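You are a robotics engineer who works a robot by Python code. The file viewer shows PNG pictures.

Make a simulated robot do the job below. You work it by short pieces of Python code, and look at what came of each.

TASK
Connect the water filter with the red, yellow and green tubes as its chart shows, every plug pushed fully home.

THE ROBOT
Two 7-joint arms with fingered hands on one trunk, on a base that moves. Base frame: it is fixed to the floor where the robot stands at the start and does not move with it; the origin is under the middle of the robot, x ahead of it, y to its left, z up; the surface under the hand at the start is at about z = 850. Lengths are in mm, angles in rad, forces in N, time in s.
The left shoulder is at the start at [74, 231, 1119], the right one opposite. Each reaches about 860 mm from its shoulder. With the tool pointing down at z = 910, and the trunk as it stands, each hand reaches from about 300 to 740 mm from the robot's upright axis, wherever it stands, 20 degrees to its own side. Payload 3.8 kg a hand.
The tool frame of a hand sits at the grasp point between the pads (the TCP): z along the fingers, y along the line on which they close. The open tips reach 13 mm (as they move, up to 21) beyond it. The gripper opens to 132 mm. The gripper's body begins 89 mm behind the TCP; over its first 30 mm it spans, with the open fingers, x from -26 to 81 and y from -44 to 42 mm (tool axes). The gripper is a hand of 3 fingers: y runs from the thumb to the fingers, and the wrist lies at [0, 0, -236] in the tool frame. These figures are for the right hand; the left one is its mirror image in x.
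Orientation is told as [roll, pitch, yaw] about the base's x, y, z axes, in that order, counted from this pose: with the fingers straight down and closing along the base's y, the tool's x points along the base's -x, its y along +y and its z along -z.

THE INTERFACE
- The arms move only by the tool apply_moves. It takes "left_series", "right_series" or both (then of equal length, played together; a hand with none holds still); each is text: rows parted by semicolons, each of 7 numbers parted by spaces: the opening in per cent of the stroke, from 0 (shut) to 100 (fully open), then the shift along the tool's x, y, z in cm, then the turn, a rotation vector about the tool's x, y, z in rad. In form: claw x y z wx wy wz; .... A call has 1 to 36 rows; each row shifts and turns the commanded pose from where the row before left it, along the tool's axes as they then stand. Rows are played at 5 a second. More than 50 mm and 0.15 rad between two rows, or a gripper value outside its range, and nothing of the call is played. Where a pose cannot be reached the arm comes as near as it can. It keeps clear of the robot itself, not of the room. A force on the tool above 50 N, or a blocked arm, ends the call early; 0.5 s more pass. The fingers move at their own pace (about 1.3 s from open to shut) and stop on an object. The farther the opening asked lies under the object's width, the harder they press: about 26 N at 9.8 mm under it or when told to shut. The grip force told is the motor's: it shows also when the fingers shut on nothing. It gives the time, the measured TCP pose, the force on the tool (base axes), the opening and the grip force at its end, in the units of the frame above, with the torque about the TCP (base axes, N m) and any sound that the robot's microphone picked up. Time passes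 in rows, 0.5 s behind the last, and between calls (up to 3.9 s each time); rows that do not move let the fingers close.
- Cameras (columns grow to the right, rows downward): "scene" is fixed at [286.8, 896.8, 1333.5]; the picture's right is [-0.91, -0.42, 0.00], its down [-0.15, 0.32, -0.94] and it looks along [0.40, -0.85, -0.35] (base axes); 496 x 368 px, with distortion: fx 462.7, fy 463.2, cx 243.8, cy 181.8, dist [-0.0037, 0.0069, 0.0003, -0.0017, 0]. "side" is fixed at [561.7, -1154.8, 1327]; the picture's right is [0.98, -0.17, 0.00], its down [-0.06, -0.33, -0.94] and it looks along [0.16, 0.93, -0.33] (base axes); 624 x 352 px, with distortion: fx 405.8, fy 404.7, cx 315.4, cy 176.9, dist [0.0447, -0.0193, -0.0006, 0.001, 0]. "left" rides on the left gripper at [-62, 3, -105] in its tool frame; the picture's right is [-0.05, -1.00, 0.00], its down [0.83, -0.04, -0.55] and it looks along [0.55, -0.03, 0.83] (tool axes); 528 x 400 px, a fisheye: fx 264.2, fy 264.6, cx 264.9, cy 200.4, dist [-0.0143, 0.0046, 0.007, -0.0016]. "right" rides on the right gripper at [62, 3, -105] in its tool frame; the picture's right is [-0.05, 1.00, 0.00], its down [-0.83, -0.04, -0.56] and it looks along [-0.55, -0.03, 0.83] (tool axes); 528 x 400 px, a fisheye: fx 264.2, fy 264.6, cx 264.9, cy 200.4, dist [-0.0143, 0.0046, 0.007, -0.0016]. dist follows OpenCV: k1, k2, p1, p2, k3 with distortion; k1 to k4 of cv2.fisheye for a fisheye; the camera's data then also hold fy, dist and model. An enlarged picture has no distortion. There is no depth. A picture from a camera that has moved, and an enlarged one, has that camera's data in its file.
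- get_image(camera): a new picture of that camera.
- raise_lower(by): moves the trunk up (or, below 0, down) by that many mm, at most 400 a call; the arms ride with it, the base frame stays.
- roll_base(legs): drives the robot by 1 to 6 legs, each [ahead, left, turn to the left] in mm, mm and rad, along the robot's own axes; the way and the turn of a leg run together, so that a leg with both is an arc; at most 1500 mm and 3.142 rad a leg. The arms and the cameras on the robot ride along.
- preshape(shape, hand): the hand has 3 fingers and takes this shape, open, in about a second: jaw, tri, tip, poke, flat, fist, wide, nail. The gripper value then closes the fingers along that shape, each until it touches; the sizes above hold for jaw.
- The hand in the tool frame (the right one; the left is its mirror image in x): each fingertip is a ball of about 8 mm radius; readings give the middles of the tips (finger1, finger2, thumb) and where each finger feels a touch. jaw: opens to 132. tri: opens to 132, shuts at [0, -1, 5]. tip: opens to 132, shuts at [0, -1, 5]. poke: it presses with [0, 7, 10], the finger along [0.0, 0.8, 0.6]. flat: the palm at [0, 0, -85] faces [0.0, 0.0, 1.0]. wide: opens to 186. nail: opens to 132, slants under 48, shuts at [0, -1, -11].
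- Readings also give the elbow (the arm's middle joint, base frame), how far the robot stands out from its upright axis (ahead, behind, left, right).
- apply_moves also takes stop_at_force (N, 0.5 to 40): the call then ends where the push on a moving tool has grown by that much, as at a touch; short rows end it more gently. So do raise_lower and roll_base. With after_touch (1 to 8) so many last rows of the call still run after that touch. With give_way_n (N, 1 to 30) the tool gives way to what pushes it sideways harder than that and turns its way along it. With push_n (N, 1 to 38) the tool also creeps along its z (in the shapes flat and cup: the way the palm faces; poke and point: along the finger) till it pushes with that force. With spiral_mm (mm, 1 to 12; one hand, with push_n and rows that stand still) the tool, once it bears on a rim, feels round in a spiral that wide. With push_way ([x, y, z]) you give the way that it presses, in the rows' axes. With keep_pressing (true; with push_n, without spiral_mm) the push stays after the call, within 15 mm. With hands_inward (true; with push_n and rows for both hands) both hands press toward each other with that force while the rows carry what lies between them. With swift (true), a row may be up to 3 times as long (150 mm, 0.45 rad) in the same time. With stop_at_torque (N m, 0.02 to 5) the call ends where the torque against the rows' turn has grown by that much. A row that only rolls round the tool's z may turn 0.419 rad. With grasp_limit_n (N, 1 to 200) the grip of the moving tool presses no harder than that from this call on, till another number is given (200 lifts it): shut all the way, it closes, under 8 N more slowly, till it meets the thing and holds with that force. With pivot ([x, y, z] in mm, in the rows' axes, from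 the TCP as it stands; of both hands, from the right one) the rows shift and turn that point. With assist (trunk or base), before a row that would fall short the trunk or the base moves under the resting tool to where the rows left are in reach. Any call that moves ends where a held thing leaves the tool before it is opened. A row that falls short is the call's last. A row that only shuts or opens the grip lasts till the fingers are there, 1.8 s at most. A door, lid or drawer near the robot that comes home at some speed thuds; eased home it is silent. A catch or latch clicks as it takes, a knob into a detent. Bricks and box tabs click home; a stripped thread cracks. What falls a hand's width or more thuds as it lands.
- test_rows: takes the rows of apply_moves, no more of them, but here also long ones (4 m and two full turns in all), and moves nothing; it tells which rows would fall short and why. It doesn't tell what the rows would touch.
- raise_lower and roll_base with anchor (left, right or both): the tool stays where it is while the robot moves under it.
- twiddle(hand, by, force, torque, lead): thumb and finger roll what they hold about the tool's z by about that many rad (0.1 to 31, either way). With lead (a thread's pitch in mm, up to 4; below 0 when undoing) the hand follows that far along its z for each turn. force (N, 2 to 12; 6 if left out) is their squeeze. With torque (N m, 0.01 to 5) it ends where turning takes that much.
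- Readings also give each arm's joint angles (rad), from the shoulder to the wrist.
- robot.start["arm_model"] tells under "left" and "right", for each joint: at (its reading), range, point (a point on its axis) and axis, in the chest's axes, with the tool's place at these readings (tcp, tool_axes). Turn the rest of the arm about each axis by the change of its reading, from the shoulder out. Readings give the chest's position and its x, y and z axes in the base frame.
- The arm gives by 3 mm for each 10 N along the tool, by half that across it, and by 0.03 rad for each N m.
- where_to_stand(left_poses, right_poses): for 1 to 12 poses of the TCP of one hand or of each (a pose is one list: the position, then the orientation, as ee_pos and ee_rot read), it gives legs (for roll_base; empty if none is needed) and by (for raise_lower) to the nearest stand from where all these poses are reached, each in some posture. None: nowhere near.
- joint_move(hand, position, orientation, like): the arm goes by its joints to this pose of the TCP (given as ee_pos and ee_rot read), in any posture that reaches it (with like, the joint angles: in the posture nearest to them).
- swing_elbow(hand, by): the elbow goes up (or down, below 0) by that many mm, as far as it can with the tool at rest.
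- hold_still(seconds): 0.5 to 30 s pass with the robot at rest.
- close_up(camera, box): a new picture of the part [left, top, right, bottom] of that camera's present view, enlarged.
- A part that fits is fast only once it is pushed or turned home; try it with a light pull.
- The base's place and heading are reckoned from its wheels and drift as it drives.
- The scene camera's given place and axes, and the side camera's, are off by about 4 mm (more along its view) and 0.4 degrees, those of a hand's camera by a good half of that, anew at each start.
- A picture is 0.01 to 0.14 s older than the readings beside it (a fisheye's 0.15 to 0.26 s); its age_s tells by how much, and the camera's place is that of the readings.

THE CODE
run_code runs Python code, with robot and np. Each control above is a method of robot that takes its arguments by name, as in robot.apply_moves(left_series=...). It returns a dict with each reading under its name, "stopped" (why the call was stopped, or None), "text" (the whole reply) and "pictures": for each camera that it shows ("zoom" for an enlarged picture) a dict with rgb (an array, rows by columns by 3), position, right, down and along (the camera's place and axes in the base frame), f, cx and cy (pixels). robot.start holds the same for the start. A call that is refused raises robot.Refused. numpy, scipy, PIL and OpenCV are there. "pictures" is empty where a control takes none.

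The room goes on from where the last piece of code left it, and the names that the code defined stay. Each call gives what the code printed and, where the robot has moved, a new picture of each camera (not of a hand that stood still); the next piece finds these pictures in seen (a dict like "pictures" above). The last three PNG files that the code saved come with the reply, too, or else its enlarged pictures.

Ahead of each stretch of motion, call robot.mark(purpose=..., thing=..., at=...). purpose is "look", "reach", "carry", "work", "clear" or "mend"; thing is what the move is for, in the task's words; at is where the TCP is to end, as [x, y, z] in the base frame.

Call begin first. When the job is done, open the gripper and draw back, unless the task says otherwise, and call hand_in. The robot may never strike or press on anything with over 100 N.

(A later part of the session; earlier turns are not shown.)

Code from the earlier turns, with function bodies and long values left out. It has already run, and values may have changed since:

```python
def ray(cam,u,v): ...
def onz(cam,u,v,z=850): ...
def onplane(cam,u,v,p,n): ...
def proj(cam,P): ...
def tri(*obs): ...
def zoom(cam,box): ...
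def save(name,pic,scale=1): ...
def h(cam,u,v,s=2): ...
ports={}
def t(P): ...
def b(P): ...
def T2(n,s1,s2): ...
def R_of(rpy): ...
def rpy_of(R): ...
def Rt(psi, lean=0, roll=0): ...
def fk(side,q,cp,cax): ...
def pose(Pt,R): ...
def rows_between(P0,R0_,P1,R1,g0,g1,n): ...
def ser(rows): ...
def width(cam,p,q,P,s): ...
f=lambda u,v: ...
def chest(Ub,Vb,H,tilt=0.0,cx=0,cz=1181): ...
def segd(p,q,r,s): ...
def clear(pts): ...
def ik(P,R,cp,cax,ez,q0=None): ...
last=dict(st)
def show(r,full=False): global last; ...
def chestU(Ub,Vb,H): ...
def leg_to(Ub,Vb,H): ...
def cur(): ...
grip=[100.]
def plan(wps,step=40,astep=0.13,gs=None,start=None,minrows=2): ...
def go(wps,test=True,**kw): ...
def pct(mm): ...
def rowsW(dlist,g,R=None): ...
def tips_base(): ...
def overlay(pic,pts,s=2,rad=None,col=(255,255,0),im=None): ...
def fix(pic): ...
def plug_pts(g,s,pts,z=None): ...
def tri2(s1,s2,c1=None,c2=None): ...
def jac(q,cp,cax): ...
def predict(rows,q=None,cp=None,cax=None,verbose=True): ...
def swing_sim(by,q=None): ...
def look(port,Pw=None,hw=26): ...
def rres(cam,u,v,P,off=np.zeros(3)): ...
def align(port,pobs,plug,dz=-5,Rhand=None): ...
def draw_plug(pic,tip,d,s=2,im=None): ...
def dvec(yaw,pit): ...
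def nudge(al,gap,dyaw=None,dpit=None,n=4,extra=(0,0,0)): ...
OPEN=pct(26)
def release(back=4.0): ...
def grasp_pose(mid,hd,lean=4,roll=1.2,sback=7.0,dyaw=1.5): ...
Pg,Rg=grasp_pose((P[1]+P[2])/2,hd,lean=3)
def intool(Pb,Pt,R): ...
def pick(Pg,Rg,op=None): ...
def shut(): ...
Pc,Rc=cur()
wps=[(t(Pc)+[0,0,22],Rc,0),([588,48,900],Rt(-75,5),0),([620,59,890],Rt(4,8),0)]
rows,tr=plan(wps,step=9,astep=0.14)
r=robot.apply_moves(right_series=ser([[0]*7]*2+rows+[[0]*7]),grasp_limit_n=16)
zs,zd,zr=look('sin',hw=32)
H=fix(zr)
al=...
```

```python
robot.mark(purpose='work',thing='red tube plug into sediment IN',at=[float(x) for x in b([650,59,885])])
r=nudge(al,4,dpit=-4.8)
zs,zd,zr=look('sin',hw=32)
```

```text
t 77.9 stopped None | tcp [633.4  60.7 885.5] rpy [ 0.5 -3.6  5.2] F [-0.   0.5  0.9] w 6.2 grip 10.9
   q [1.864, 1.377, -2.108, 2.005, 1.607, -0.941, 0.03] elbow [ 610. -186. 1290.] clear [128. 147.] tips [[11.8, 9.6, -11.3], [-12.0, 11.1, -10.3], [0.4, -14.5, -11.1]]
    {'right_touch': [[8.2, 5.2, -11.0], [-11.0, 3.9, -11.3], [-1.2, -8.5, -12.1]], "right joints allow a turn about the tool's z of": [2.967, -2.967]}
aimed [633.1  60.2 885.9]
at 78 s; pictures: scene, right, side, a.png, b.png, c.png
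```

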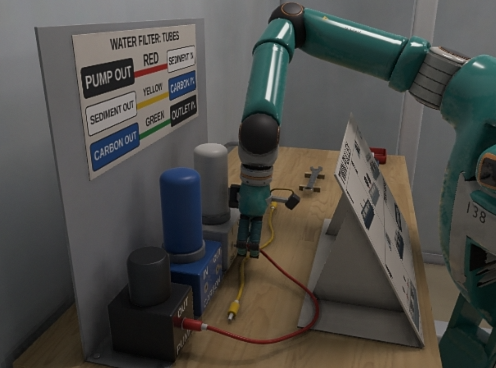

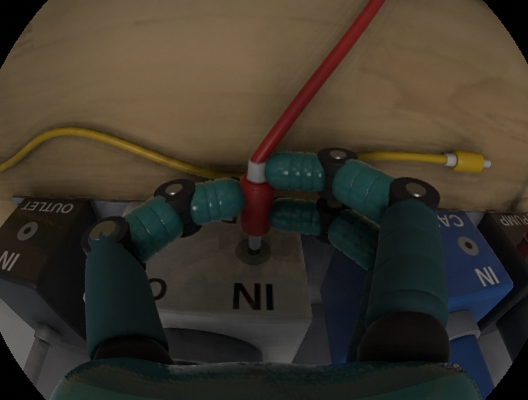

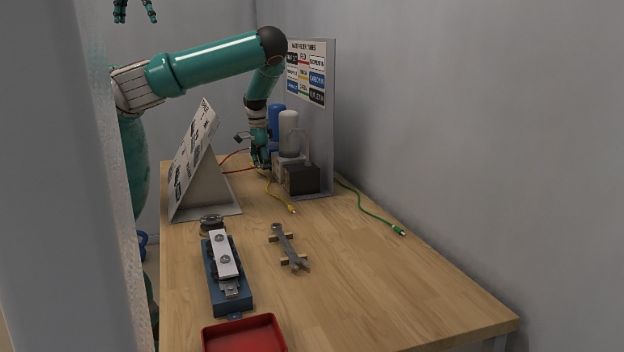

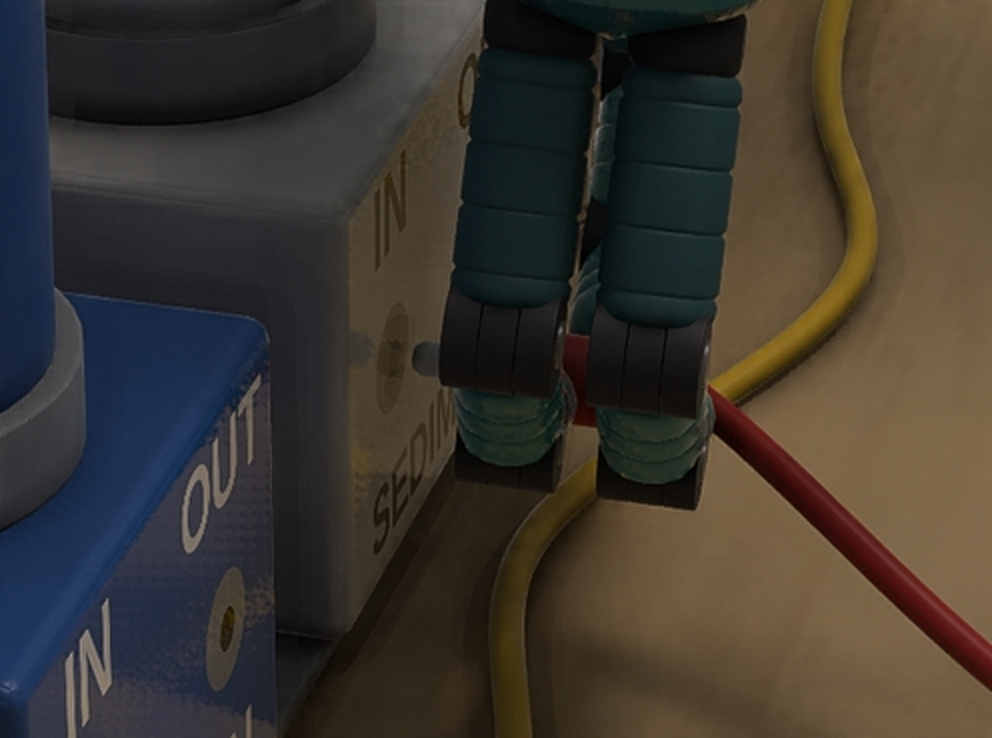

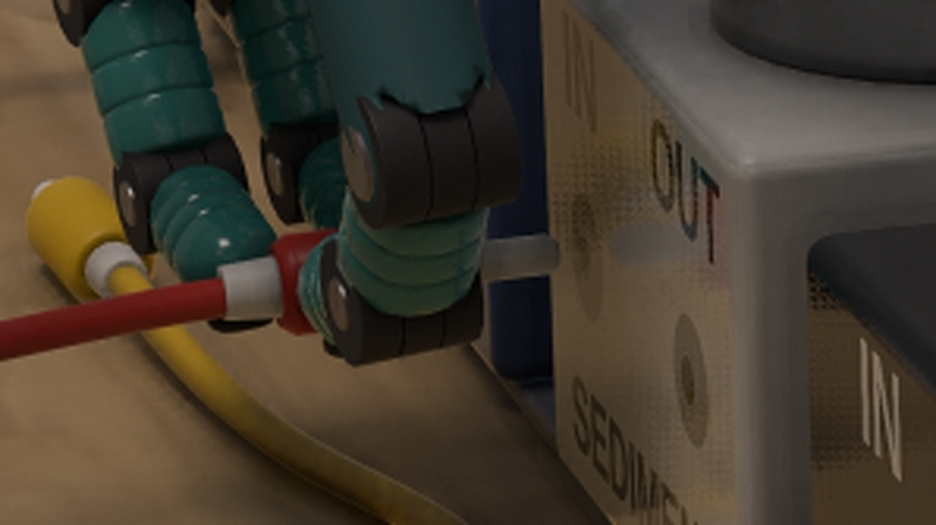

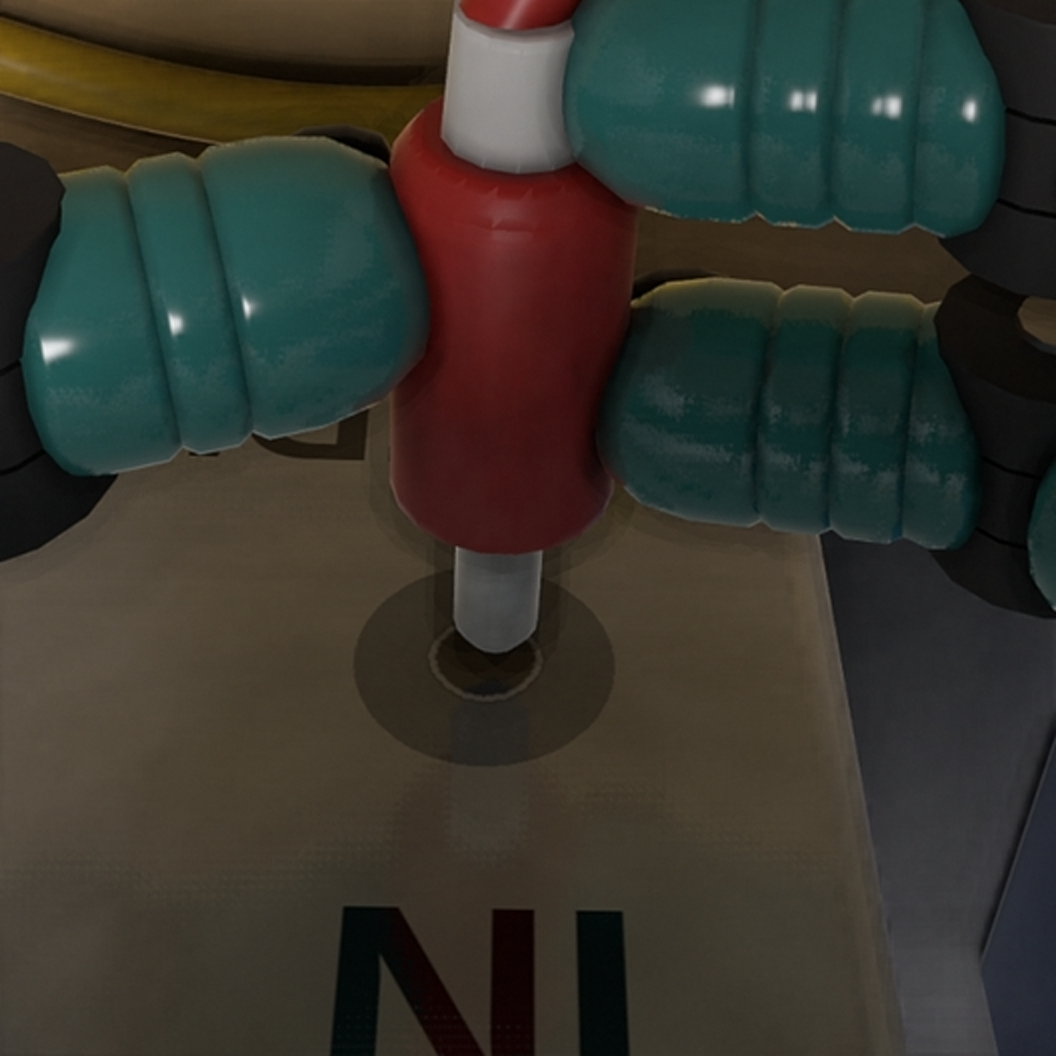

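```python
H=fix(zr)
al=align('sin',[h(H,486,660),h(zs,393,358),h(zd,586,257,1.5)],
  [(0,*h(H,496,622)),(14,*h(H,502,482)),(41,*h(H,514,140)),(0,*h(zs,415,357)),(0,*h(zd,557,254,1.5)),(41,*h(zd,280,285,1.5)),(50,*h(zd,224,292,1.5))])
def push_home(al,over=3.5):
    d=al['d'];L=-d[0]+14+over
    rows=rowsW([[1,-d[1],-d[2]]]+[[(L-1)/14,0,0]]*14,0)
    r=robot.apply_moves(right_series=ser(rows),stop_at_force=12);show(r);return r
r=push_home(al)
zs,zd,zr=look('sin',hw=32)
```

```text
tip-port [-4.3  0.6  0.7] yaw -0.6 pitch 0.9 offset [ 2.5 -6.8 -4.9] res [-0.   0.1  0.2  0.1  0.3 -0.3  0.  -0.2  0.1  0.1 -0.  -0.   0.5  0.4
  0.2 -0.2  0.5 -0.  -0.3 -0.   0.  -0.1 -0.2  0. ]
tip in tool [-34.3  -4.2  -7.6] port (robot) [671.7  58.9 894.5]
t 81.4 stopped stopped in row 15 (right hand): the force on the tool changed by as much as was asked; the commanded pose now lies on the row's line, as far along as the tool got | tcp [650.2  60.9 885.1] rpy [ 0.2 -3.5  5.5] F [-0.2  1.  -0.1] w 6.0 grip 16.0
   q [1.845, 1.379, -2.096, 1.951, 1.635, -0.946, -0.037] elbow [ 612. -188. 1294.] clear [127. 161.] tips [[11.8, 9.6, -11.3], [-12.0, 11.1, -10.3], [0.4, -14.5, -11.1]]
    {'right_touch': [[6.7, 6.4, -11.3], [-10.8, 5.0, -10.5], [-0.8, -7.7, -11.9]], "right joints allow a turn about the tool's z of": [2.967, -2.967], 'stopped in row 15 (right hand)': "the force on the tool changed by as much as was asked; the commanded pose now lies on the row's line, as far along as the tool got"}
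at 81 s; pictures: scene, right, side, a.png, b.png, c.png
```

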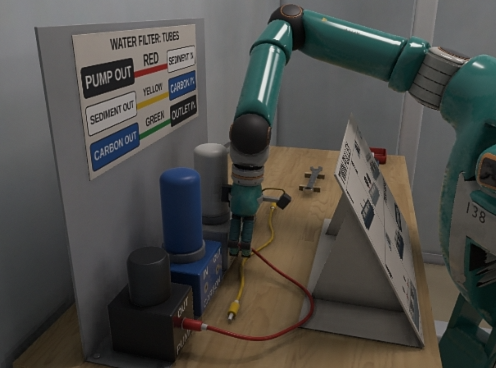

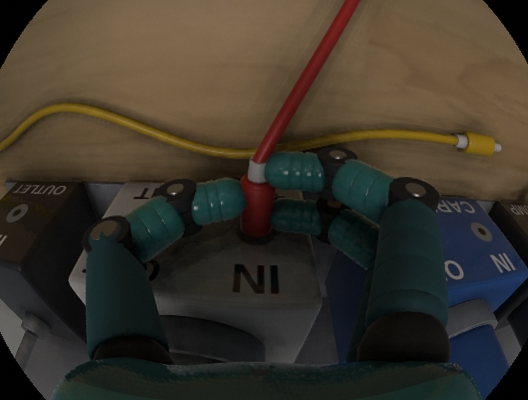

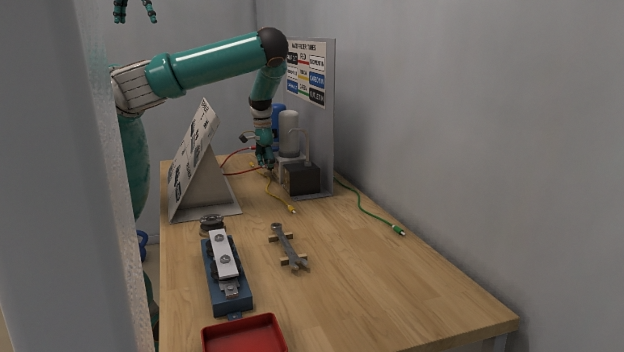

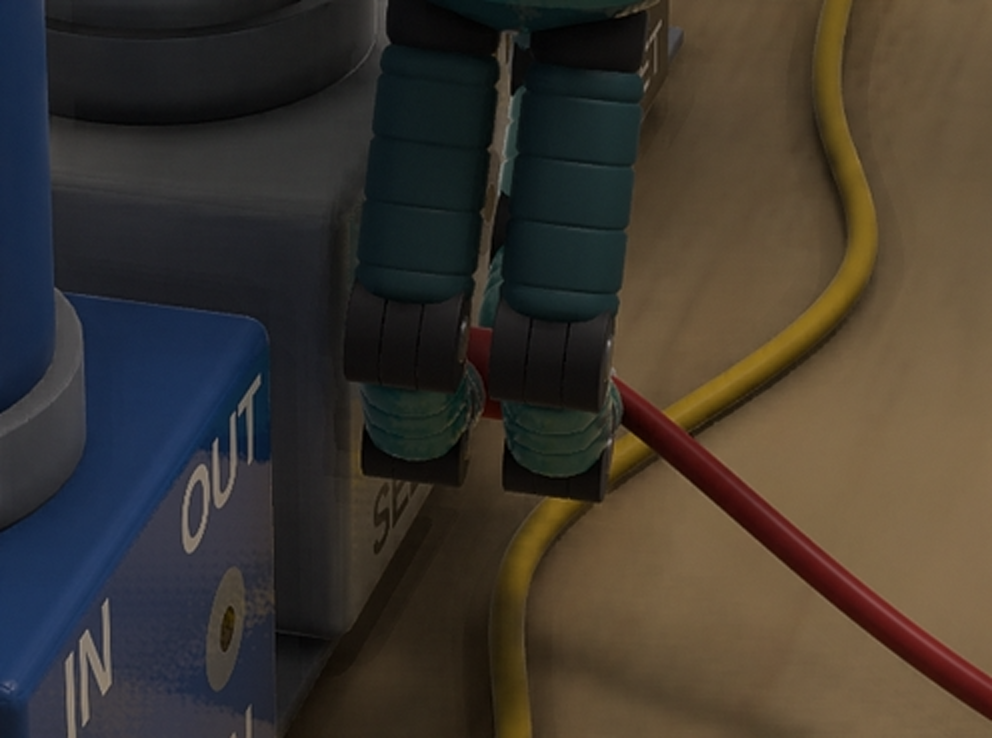

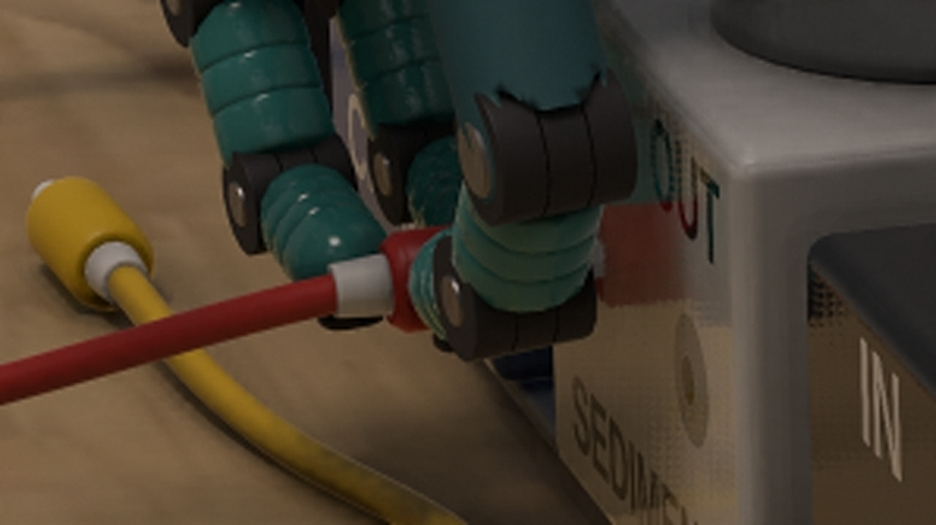

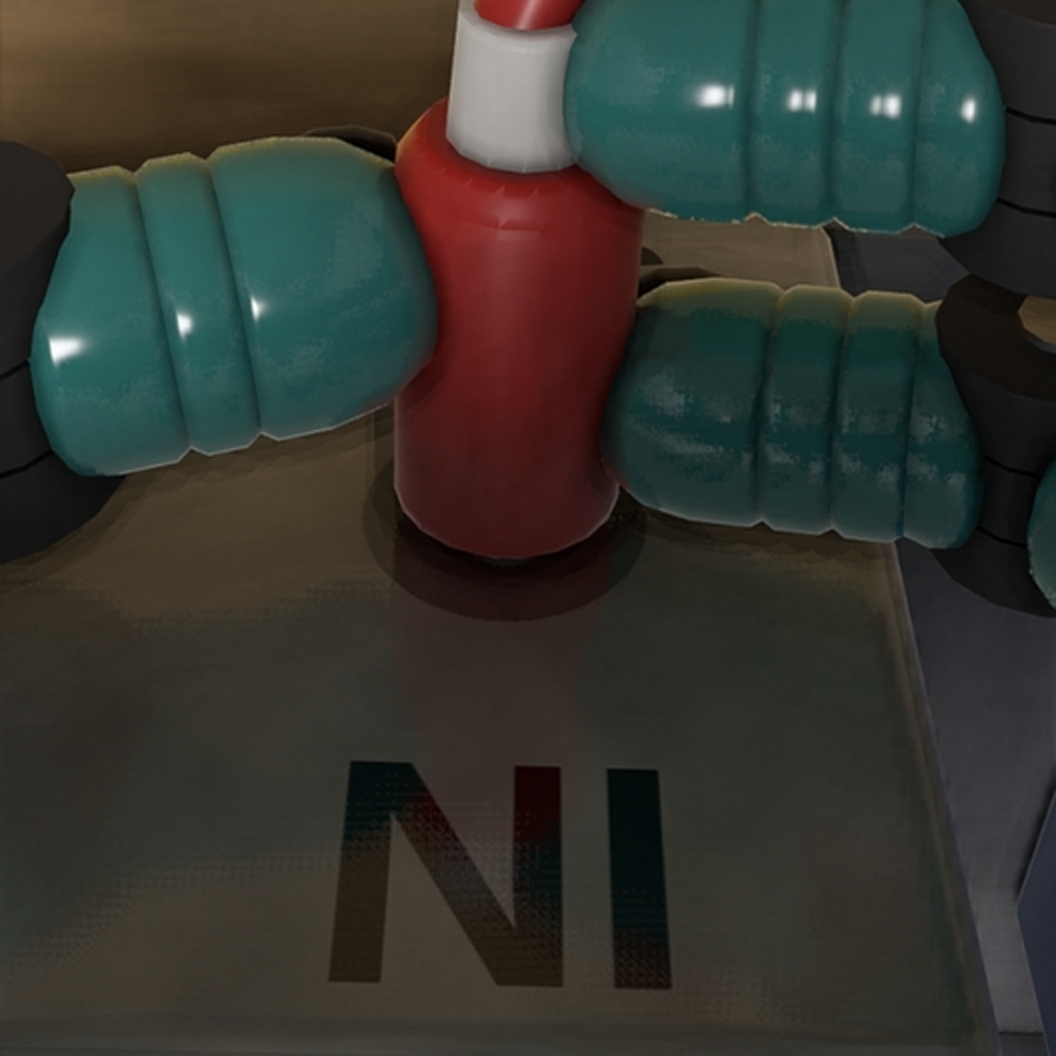

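```python
r=robot.apply_moves(right_series=ser(rowsW([[1.2,0,0]]*6,0)),stop_at_force=22);show(r)
zs,zd,zr=look('sin',hw=32)
```

```text
t 83.0 stopped None | tcp [652.1  59.2 884.9] rpy [ 0.2 -3.2  5.5] F [-9.6  1.7 -0.3] w 6.0 grip 16.2
   q [1.84, 1.379, -2.093, 1.936, 1.649, -0.948, -0.058] elbow [ 611. -188. 1289.] clear [127. 165.] tips [[11.8, 9.6, -11.3], [-12.0, 11.1, -10.3], [0.4, -14.5, -11.1]]
    {'right_touch': [[7.3, 6.3, -10.7], [-10.6, 4.3, -11.2], [-1.6, -8.8, -12.6]], "right joints allow a turn about the tool's z of": [3.142, -2.967], 'heard': 'snap'}
at 83 s; pictures: scene, side, a.png, b.png, c.png
```

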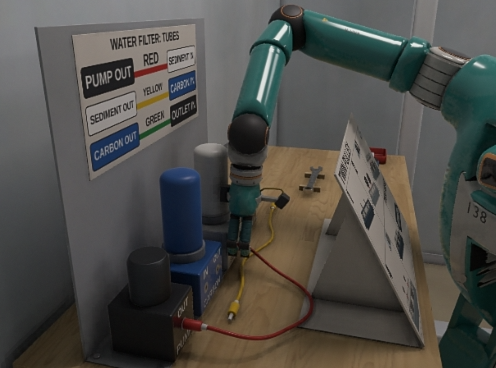

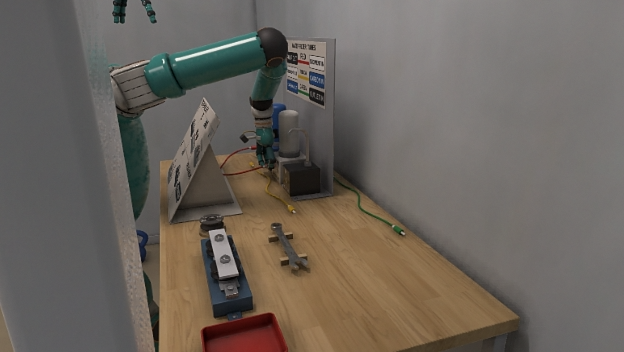

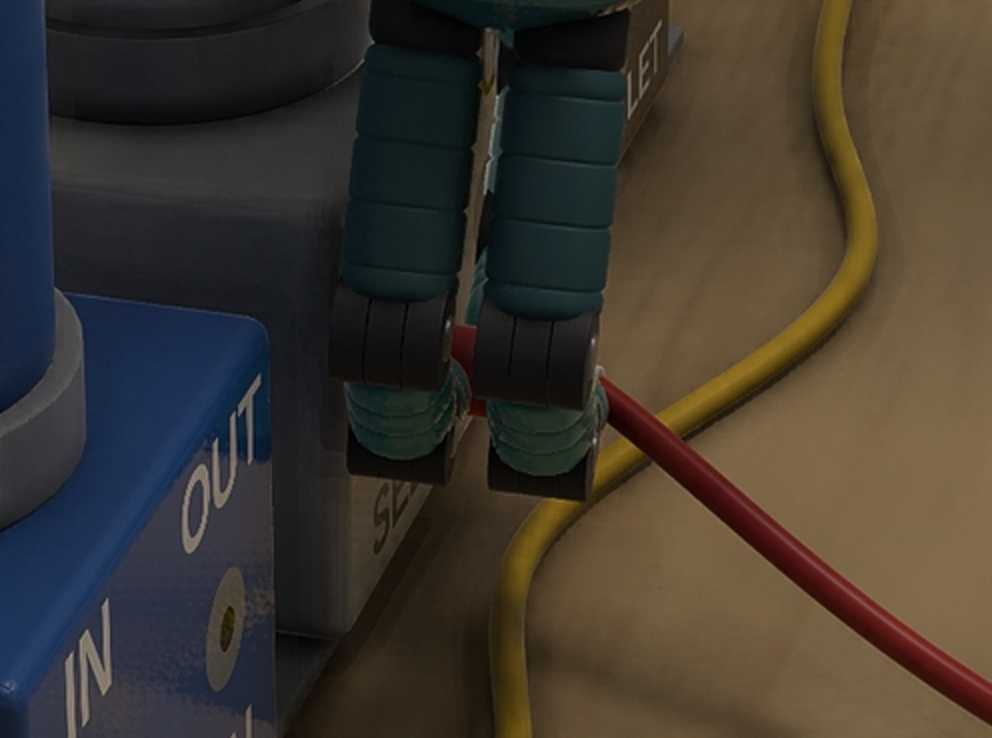

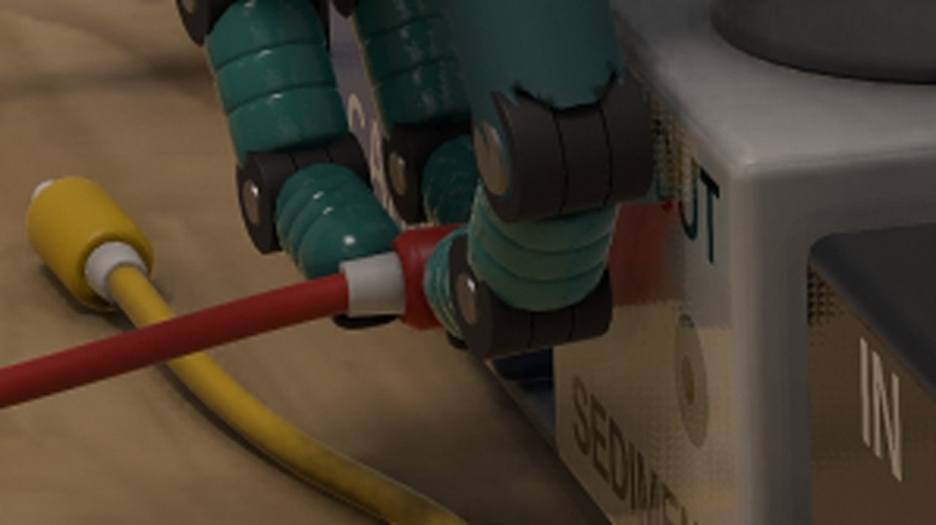

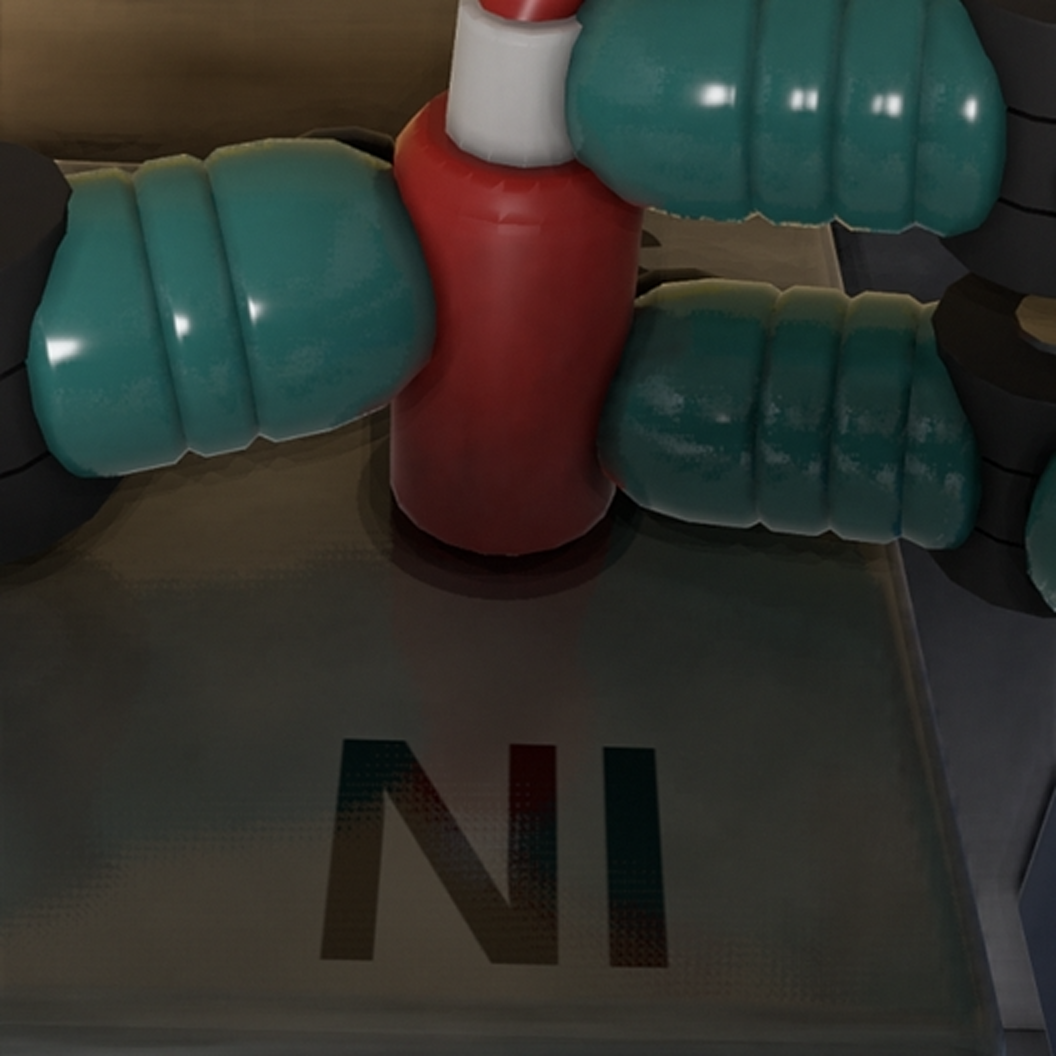

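```python
Pc,Rc=cur();cam=fix(robot.get_image(camera='right')['pictures']['right'])
def knuckle(u,v,x): return Rc.T@(onplane(cam,u,v,Pc+Rc[:,0]*x,Rc[:,0])-Pc)
for n,u,v,x in [('nail26 thumb mid',94,236,10),('nail26 thumb dist',156,192,9),('nail26 f mid',438,197,21),('nail26 f dist',366,157,21),
   ('shut thumb mid',104,229,10),('shut f mid',416,188,21),('shut f dist',337,155,21),('open thumb mid',98,236,10),('open thumb dist',129,187,9),('open f mid',434,195,21),('open f dist',407,152,21),
   ('tip22 thumb mid',117,226,10),('tip22 thumb dist',186,185,9),('tip22 f mid',403,189,21),('tip37 thumb mid',96,240,10),('tip37 thumb dist',153,192,9)]:
    print(n,knuckle(u,v,x))
a1=zoom('scene',[190,230,340,360]);save('a.png',a1,2)
```

```text
nail26 thumb mid [ 10.  -57.1 -48.8]
nail26 thumb dist [  9.  -42.1 -19.7]
nail26 f mid [ 21.   57.  -49.4]
nail26 f dist [ 21.   41.6 -21. ]
shut thumb mid [ 10.  -54.6 -44.9]
shut f mid [ 21.   51.4 -43.9]
shut f dist [ 21.   30.6 -18.9]
open thumb mid [ 10.  -55.2 -48.7]
open thumb dist [  9.  -58.5 -13.8]
open f mid [ 21.   56.1 -48.2]
open f dist [ 21.   62.5 -15.9]
tip22 thumb mid [ 10.  -49.4 -43.2]
tip22 thumb dist [  9.  -29.7 -15.4]
tip22 f mid [ 21.   46.3 -44.2]
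tip37 thumb mid [ 10.  -54.9 -50.9]
tip37 thumb dist [  9.  -43.6 -19.5]
at 83 s; pictures: a.png
```

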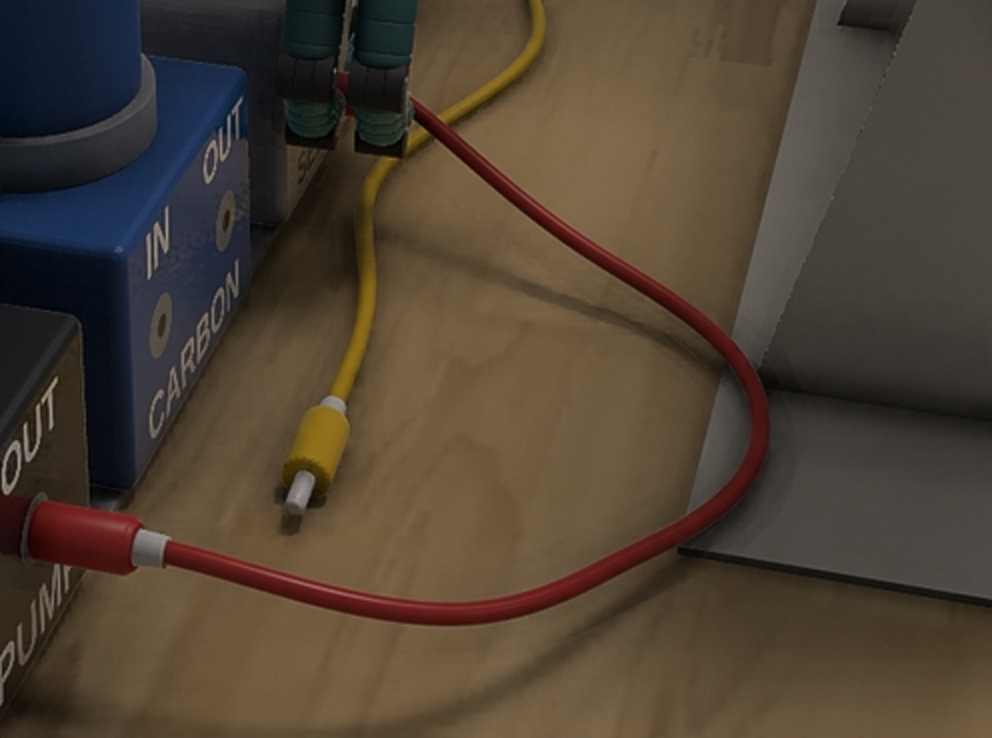

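```python
robot.mark(purpose='clear',thing='red tube plug in sediment IN',at=[float(x) for x in b([640,60,925])])
release(4.5)
zr=zoom('right',[220,170,300,260]);save('b.png',zr,1.5)
robot.mark(purpose='reach',thing='yellow tube, left plug',at=[float(x) for x in b([594,201,870])])
W=pct(90)
wps=[([641,60,922],Rt(7,4),OPEN),([603,120,952],Rt(45,3),pct(55)),([594,190,935],Rt(85,2),W),([594,201,895],Rt(92,2),W)]
rows,tr=plan(wps,step=30,astep=0.14);print(len(rows));predict(rows)
r=robot.apply_moves(right_series=ser(rows+[[W,0,0,0,0,0,0]]));grip[0]=W;show(r)
g6=zoom('right',[90,70,330,270]);save('a.png',overlay(fix(g6),tips_base(),2,8))
print([t(x) for x in tips_base()])
```

```text
t 84.3 stopped None | tcp [653.2  60.2 884.9] rpy [ 0.2 -3.4  5.5] F [-0.7  0.8  0.6] w 26.3 grip 0.0
   q [1.838, 1.379, -2.091, 1.939, 1.642, -0.948, -0.051] elbow [ 611. -188. 1289.] clear [126. 164.] tips [[12.4, 21.1, -11.2], [-12.3, 21.3, -11.7], [0.7, -21.3, -11.7]]
    {"right joints allow a turn about the tool's z of": [3.142, -2.967]}
15
3 [622.  75. 940.] elbow [ 601. -196. 1312.] [138. 147.] 1.96 1.41 -2.04 2.04 1.70 -1.06 -0.27
7 [599. 131. 951.] elbow [ 605. -149. 1314.] [138. 138.] 1.95 1.27 -1.96 1.97 1.77 -1.07 -0.73
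11 [593. 184. 937.] elbow [ 607.  -96. 1297.] [130. 132.] 1.88 1.11 -1.89 1.80 1.82 -1.08 -1.25
14 [593. 200. 894.] elbow [ 610.  -72. 1270.] [117. 122.] 1.80 1.02 -1.89 1.72 1.78 -1.03 -1.43
t 87.9 stopped None | tcp [592.7 200.4 895.6] rpy [-0.1 -1.9 92.1] F [ 0.3  0.6 -0.6] w 88.6 grip 0.0
   q [1.784, 1.021, -1.871, 1.723, 1.772, -1.04, -1.428] elbow [ 609.  -74. 1272.] clear [115. 121.] tips [[11.8, 52.8, 4.7], [-12.1, 52.6, 4.7], [0.1, -54.3, 4.5]]
    {"right joints allow a turn about the tool's z of": [4.712, -1.571]}
[array([540.4, 186.8, 890.4]), array([539.7, 210.7, 891.2]), array([647. , 202.4, 891.2])]
at 88 s; pictures: scene, right, side, b.png, a.png
```

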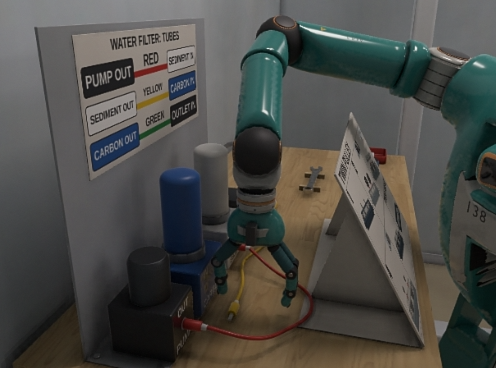

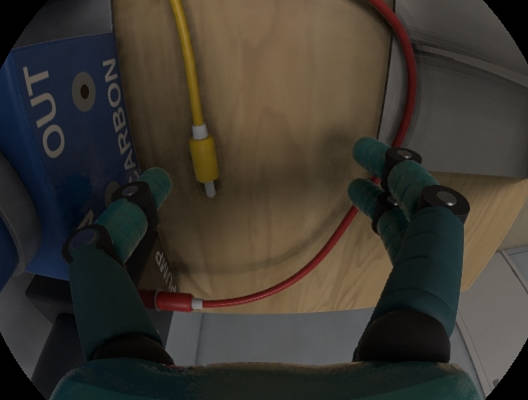

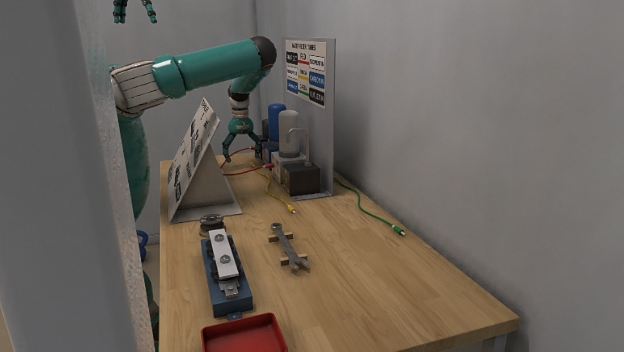

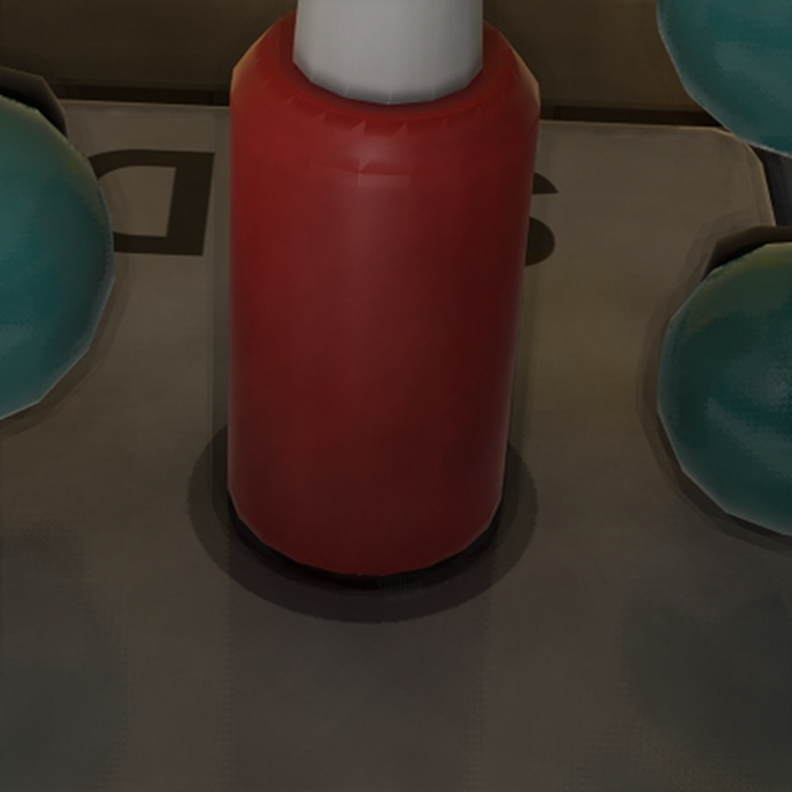

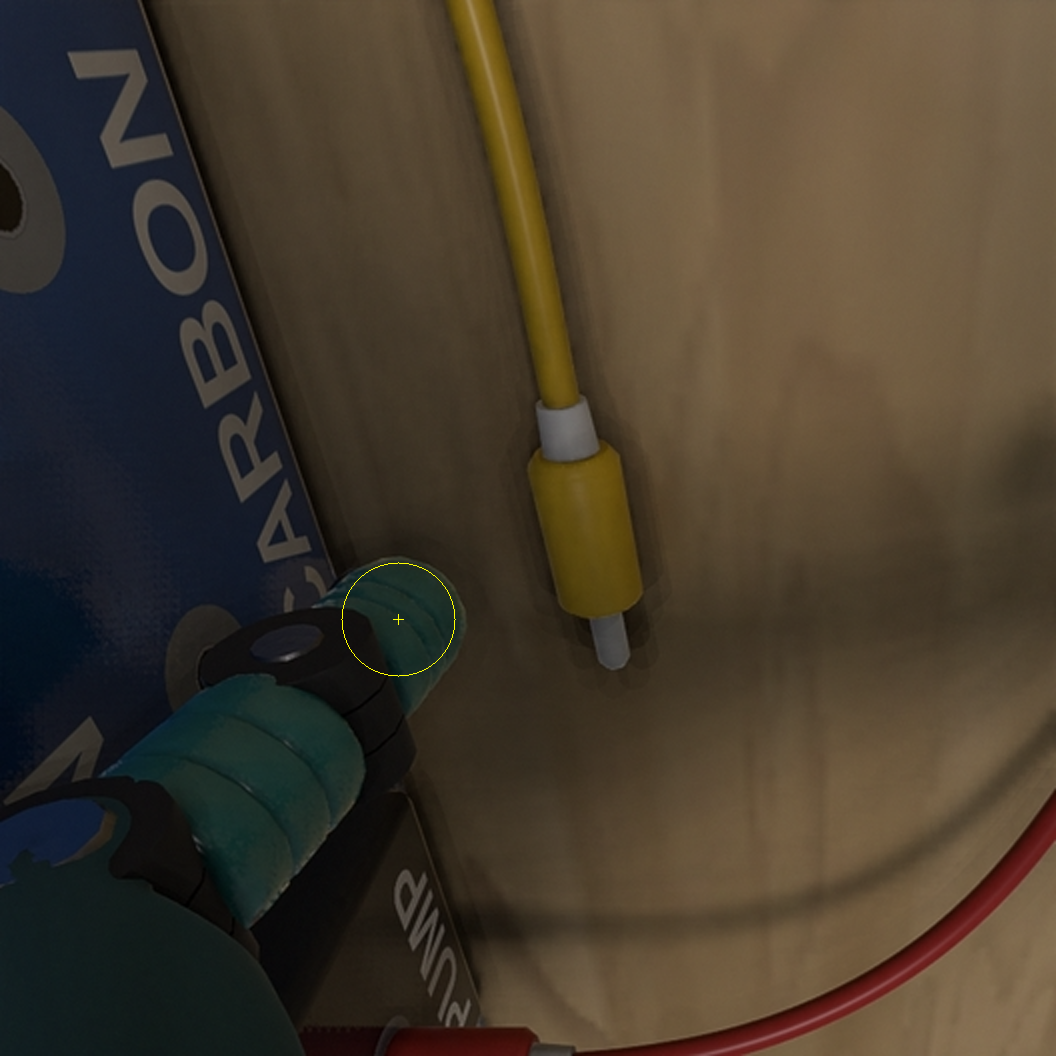

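```python
P=plug_pts(g6,2,[(613,657),(601,593),(574,464),(561,403)])
for u,v in [(145,0),(230,270),(320,535)]: print('block foot',t(onz(*h(fix(g6),u,v,2),z=853)))
rcn=fix(seen['right'])
for u,v in [(410,100),(400,145),(378,182),(352,215)]: print('red',t(onz(rcn,u,v,862)),t(onz(rcn,u,v,875)))
print('knuckle',t(onplane(rcn,86,241,cur()[0]+cur()[1][:,0]*10,cur()[1][:,0])))
```

```text
[array([626.9, 231.8]), array([627.2, 218.1]), array([628.1, 193.9]), array([628.5, 183.9])] heading 91.9
block foot [674.2 132.6 853. ]
block foot [675.6 164.8 853. ]
block foot [676.2 208.2 853. ]
red [507.1 165.2 862. ] [514.9 162.5 875. ]
red [508.  194.2 862. ] [515.8 188.8 875. ]
red [517.8 221.1 862. ] [524.6 213.1 875. ]
red [531.3 248.  862. ] [536.8 237.4 875. ]
knuckle [652.7 190.9 945.8]
at 88 s; pictures: none, as the robot has not moved
```

```python
robot.mark(purpose='work',thing='yellow tube, left plug: hook it clear of the block',at=[float(x) for x in b([578,199,867])])
rows=rowsW([[0,-.5,-8],[0.5,-1,-11],[0,0,-7],[0,0,-2.5]],W)
for g,dx in [(83,-2),(75,-3),(67,-3),(59,-3),(53,-2.5),(50,-1.5),(50,0)]: rows+=rowsW([[dx,0,0]],pct(g))
r=robot.apply_moves(right_series=ser(rows),stop_at_force=8,grasp_limit_n=16);grip[0]=pct(50);show(r)
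print([t(x) for x in tips_base()])
if not r['stopped']:
    robot.mark(purpose='reach',thing='yellow tube, left plug',at=[float(x) for x in b([596,199,848])])
    rows=rowsW([[6,0,1.5]],pct(46))+rowsW([[7,0,0.5]],pct(38))+rowsW([[5,0,0]],pct(30))+[[OPEN,0,0,0,0,0,0]]
    r=robot.apply_moves(right_series=ser(rows));grip[0]=OPEN;show(r)
g6=zoom('right',[180,100,340,270]);save('a.png',overlay(fix(g6),tips_base(),2,8))
```

```text
t 91.0 stopped None | tcp [578.8 199.5 866.7] rpy [-0.1 -2.  92. ] F [-1.1  0.1  0.5] w 50.3 grip 0.1
   q [1.763, 0.986, -1.904, 1.749, 1.716, -0.979, -1.358] elbow [ 610.  -65. 1254.] clear [109. 108.] tips [[11.6, 32.4, -9.6], [-11.8, 31.8, -9.4], [0.1, -35.2, -8.1]]
    {"right joints allow a turn about the tool's z of": [4.712, -1.571]}
[array([546.8, 186.4, 875.8]), array([546.6, 209.8, 876.4]), array([614. , 200.3, 874.9])]
t 93.1 stopped None | tcp [595.9 198.4 868.6] rpy [-0.1 -2.  92. ] F [-0.4 -0.4  0. ] w 24.8 grip 0.1
   q [1.749, 0.998, -1.894, 1.702, 1.737, -0.991, -1.421] elbow [ 613.  -65. 1253.] clear [108. 125.] tips [[11.8, 20.1, -10.9], [-11.4, 21.7, -11.7], [-0.2, -21.7, -12.1]]
    {"right joints allow a turn about the tool's z of": [4.712, -1.571]}
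at 93 s; pictures: scene, right, side, a.png
```

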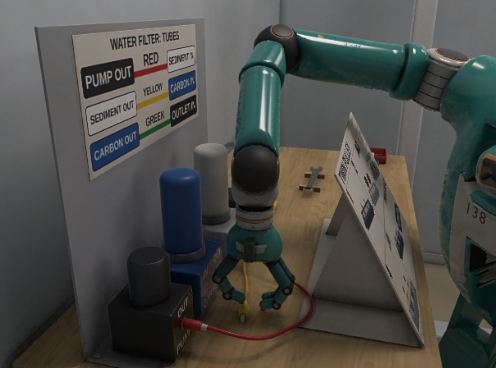

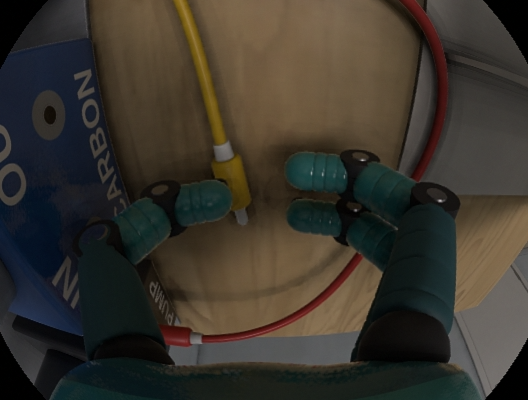

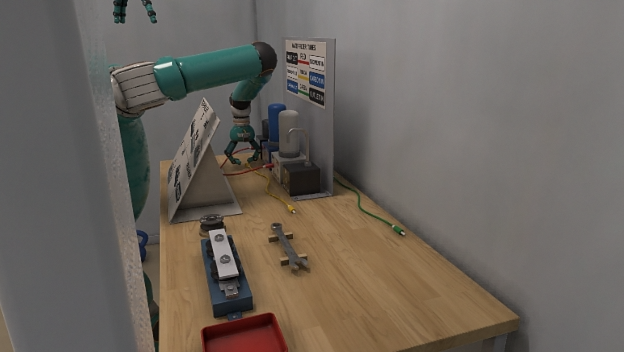

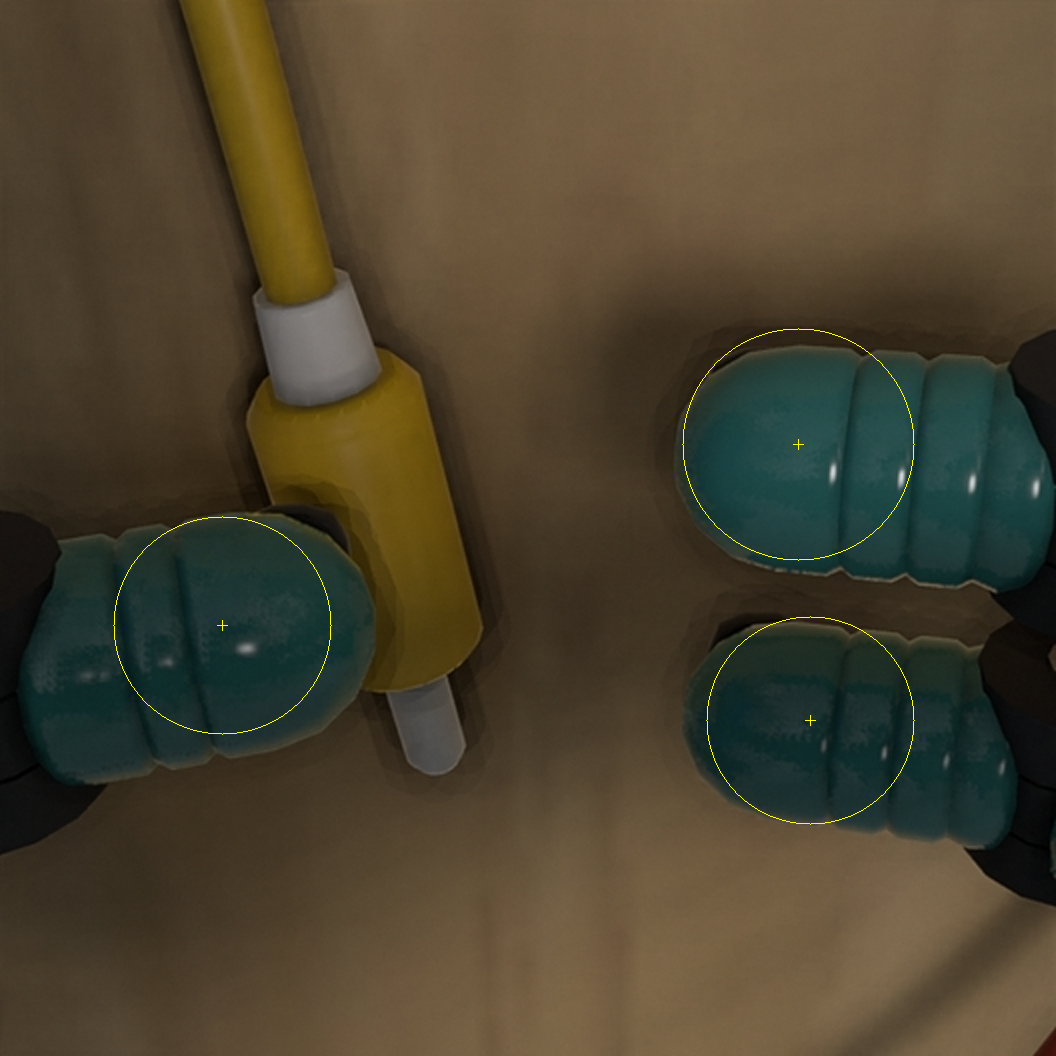

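```python
P=plug_pts(g6,2,[(434,750),(401,645),(333,400),(301,285)])
hd=np.degrees(np.arctan2(*(P[0]-P[3])[1::-1]))
Pg,Rg=grasp_pose((P[1]+P[2])/2,hd,lean=4,sback=7.5);print(Pg)
rcn=fix(seen['right']);Pc,Rc=cur()
print('knuckle',t(onplane(rcn,94,236,Pc+Rc[:,0]*10,Rc[:,0])),'foot',t(onz(rcn,110,150,853)),t(onz(rcn,93,60,853)))
kz=zoom('right',[50,190,170,290]);save('b.png',kz,1.5)
```

```text
[array([605.6, 230.6]), array([607.9, 217.8]), array([611.5, 192.5]), array([613. , 182.4])] heading 98.7
[609.5 198.3 847.7]
knuckle [651.6 188.7 915.9] foot [677.7 184.3 853. ] [675.6 134.  853. ]
at 93 s; pictures: b.png
```

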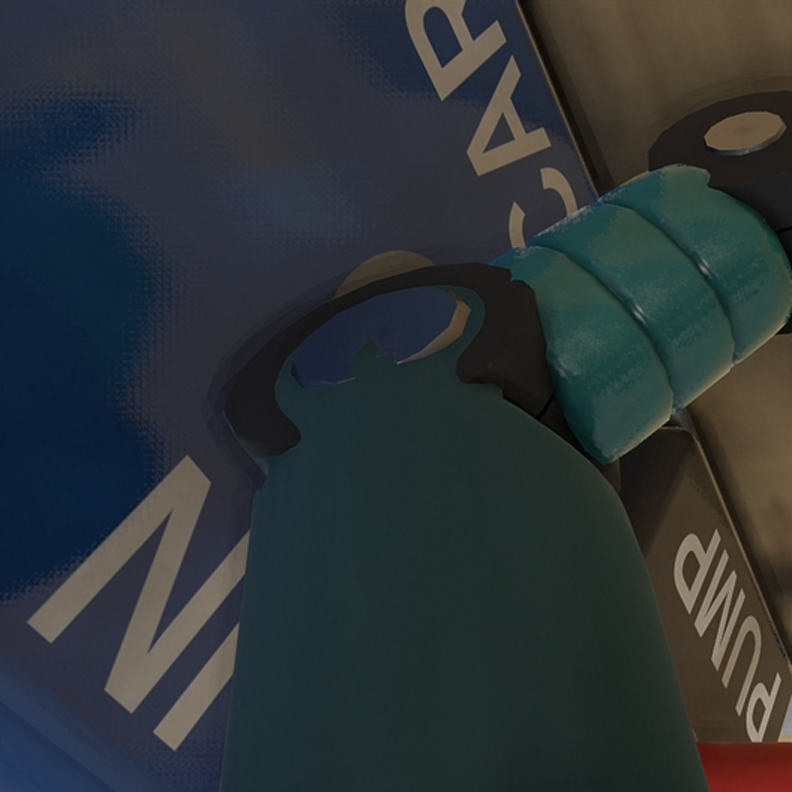

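```python
Pg,Rg=grasp_pose((P[1]+P[2])/2,hd,lean=4,roll=0.3,sback=7.5);Pg[:2]+=[-4.5,-0.7]
op=pct(30)
rows,_=plan([(Pg+[0,0,19],Rg,op)],minrows=3)
for rw in rows: rw[0]=op
r=robot.apply_moves(right_series=ser(rows));grip[0]=op;show(r)
e=Pg-t(cur()[0])
rows=rowsW([[e[0],e[1],-4],[0,0,-5],[0,0,-4],[0,0,-2.5]]+[[0,0,-1.3]]*6,op)
r=robot.apply_moves(right_series=ser(rows),stop_at_force=2.5);show(r)
if r['stopped'] and abs(last['right_ee_pos'][2]-847.7)<2.5: g8=shut()
else: save('a.png',zoom('right',[140,110,380,290]),2)
```

```text
t 94.5 stopped None | tcp [604.7 199.4 866.3] rpy [  0.1  -4.1 100.5] F [-2.3  0.2 -0.8] w 28.6 grip 0.1
   q [1.726, 1.023, -1.887, 1.689, 1.751, -0.956, -1.616] elbow [ 613.  -76. 1251.] clear [107. 135.] tips [[11.7, 21.9, -11.3], [-12.2, 22.5, -11.3], [0.5, -22.3, -12.0]]
    {'right_touch': [None, None, [2.2, -68.9, -47.4]], "right joints allow a turn about the tool's z of": [4.887, -1.396]}
t 96.0 stopped stopped in row 5 (right hand): the force on the tool changed by as much as was asked; the commanded pose now lies on the row's line, as far along as the tool got | tcp [604.2 197.6 853.6] rpy [ -0.3  -4.1 100.6] F [-3.1  0.6 -0.2] w 29.8 grip 0.0
   q [1.702, 1.011, -1.894, 1.684, 1.717, -0.934, -1.6] elbow [ 616.  -74. 1243.] clear [103. 135.] tips [[11.7, 21.9, -11.3], [-12.2, 22.5, -11.3], [-0.4, -24.8, -11.7]]
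    {'right_touch': [None, None, [1.7, -68.8, -48.1]], "right joints allow a turn about the tool's z of": [4.887, -1.396], 'stopped in row 5 (right hand)': "the force on the tool changed by as much as was asked; the commanded pose now lies on the row's line, as far along as the tool got"}
at 96 s; pictures: scene, right, side, a.png
```

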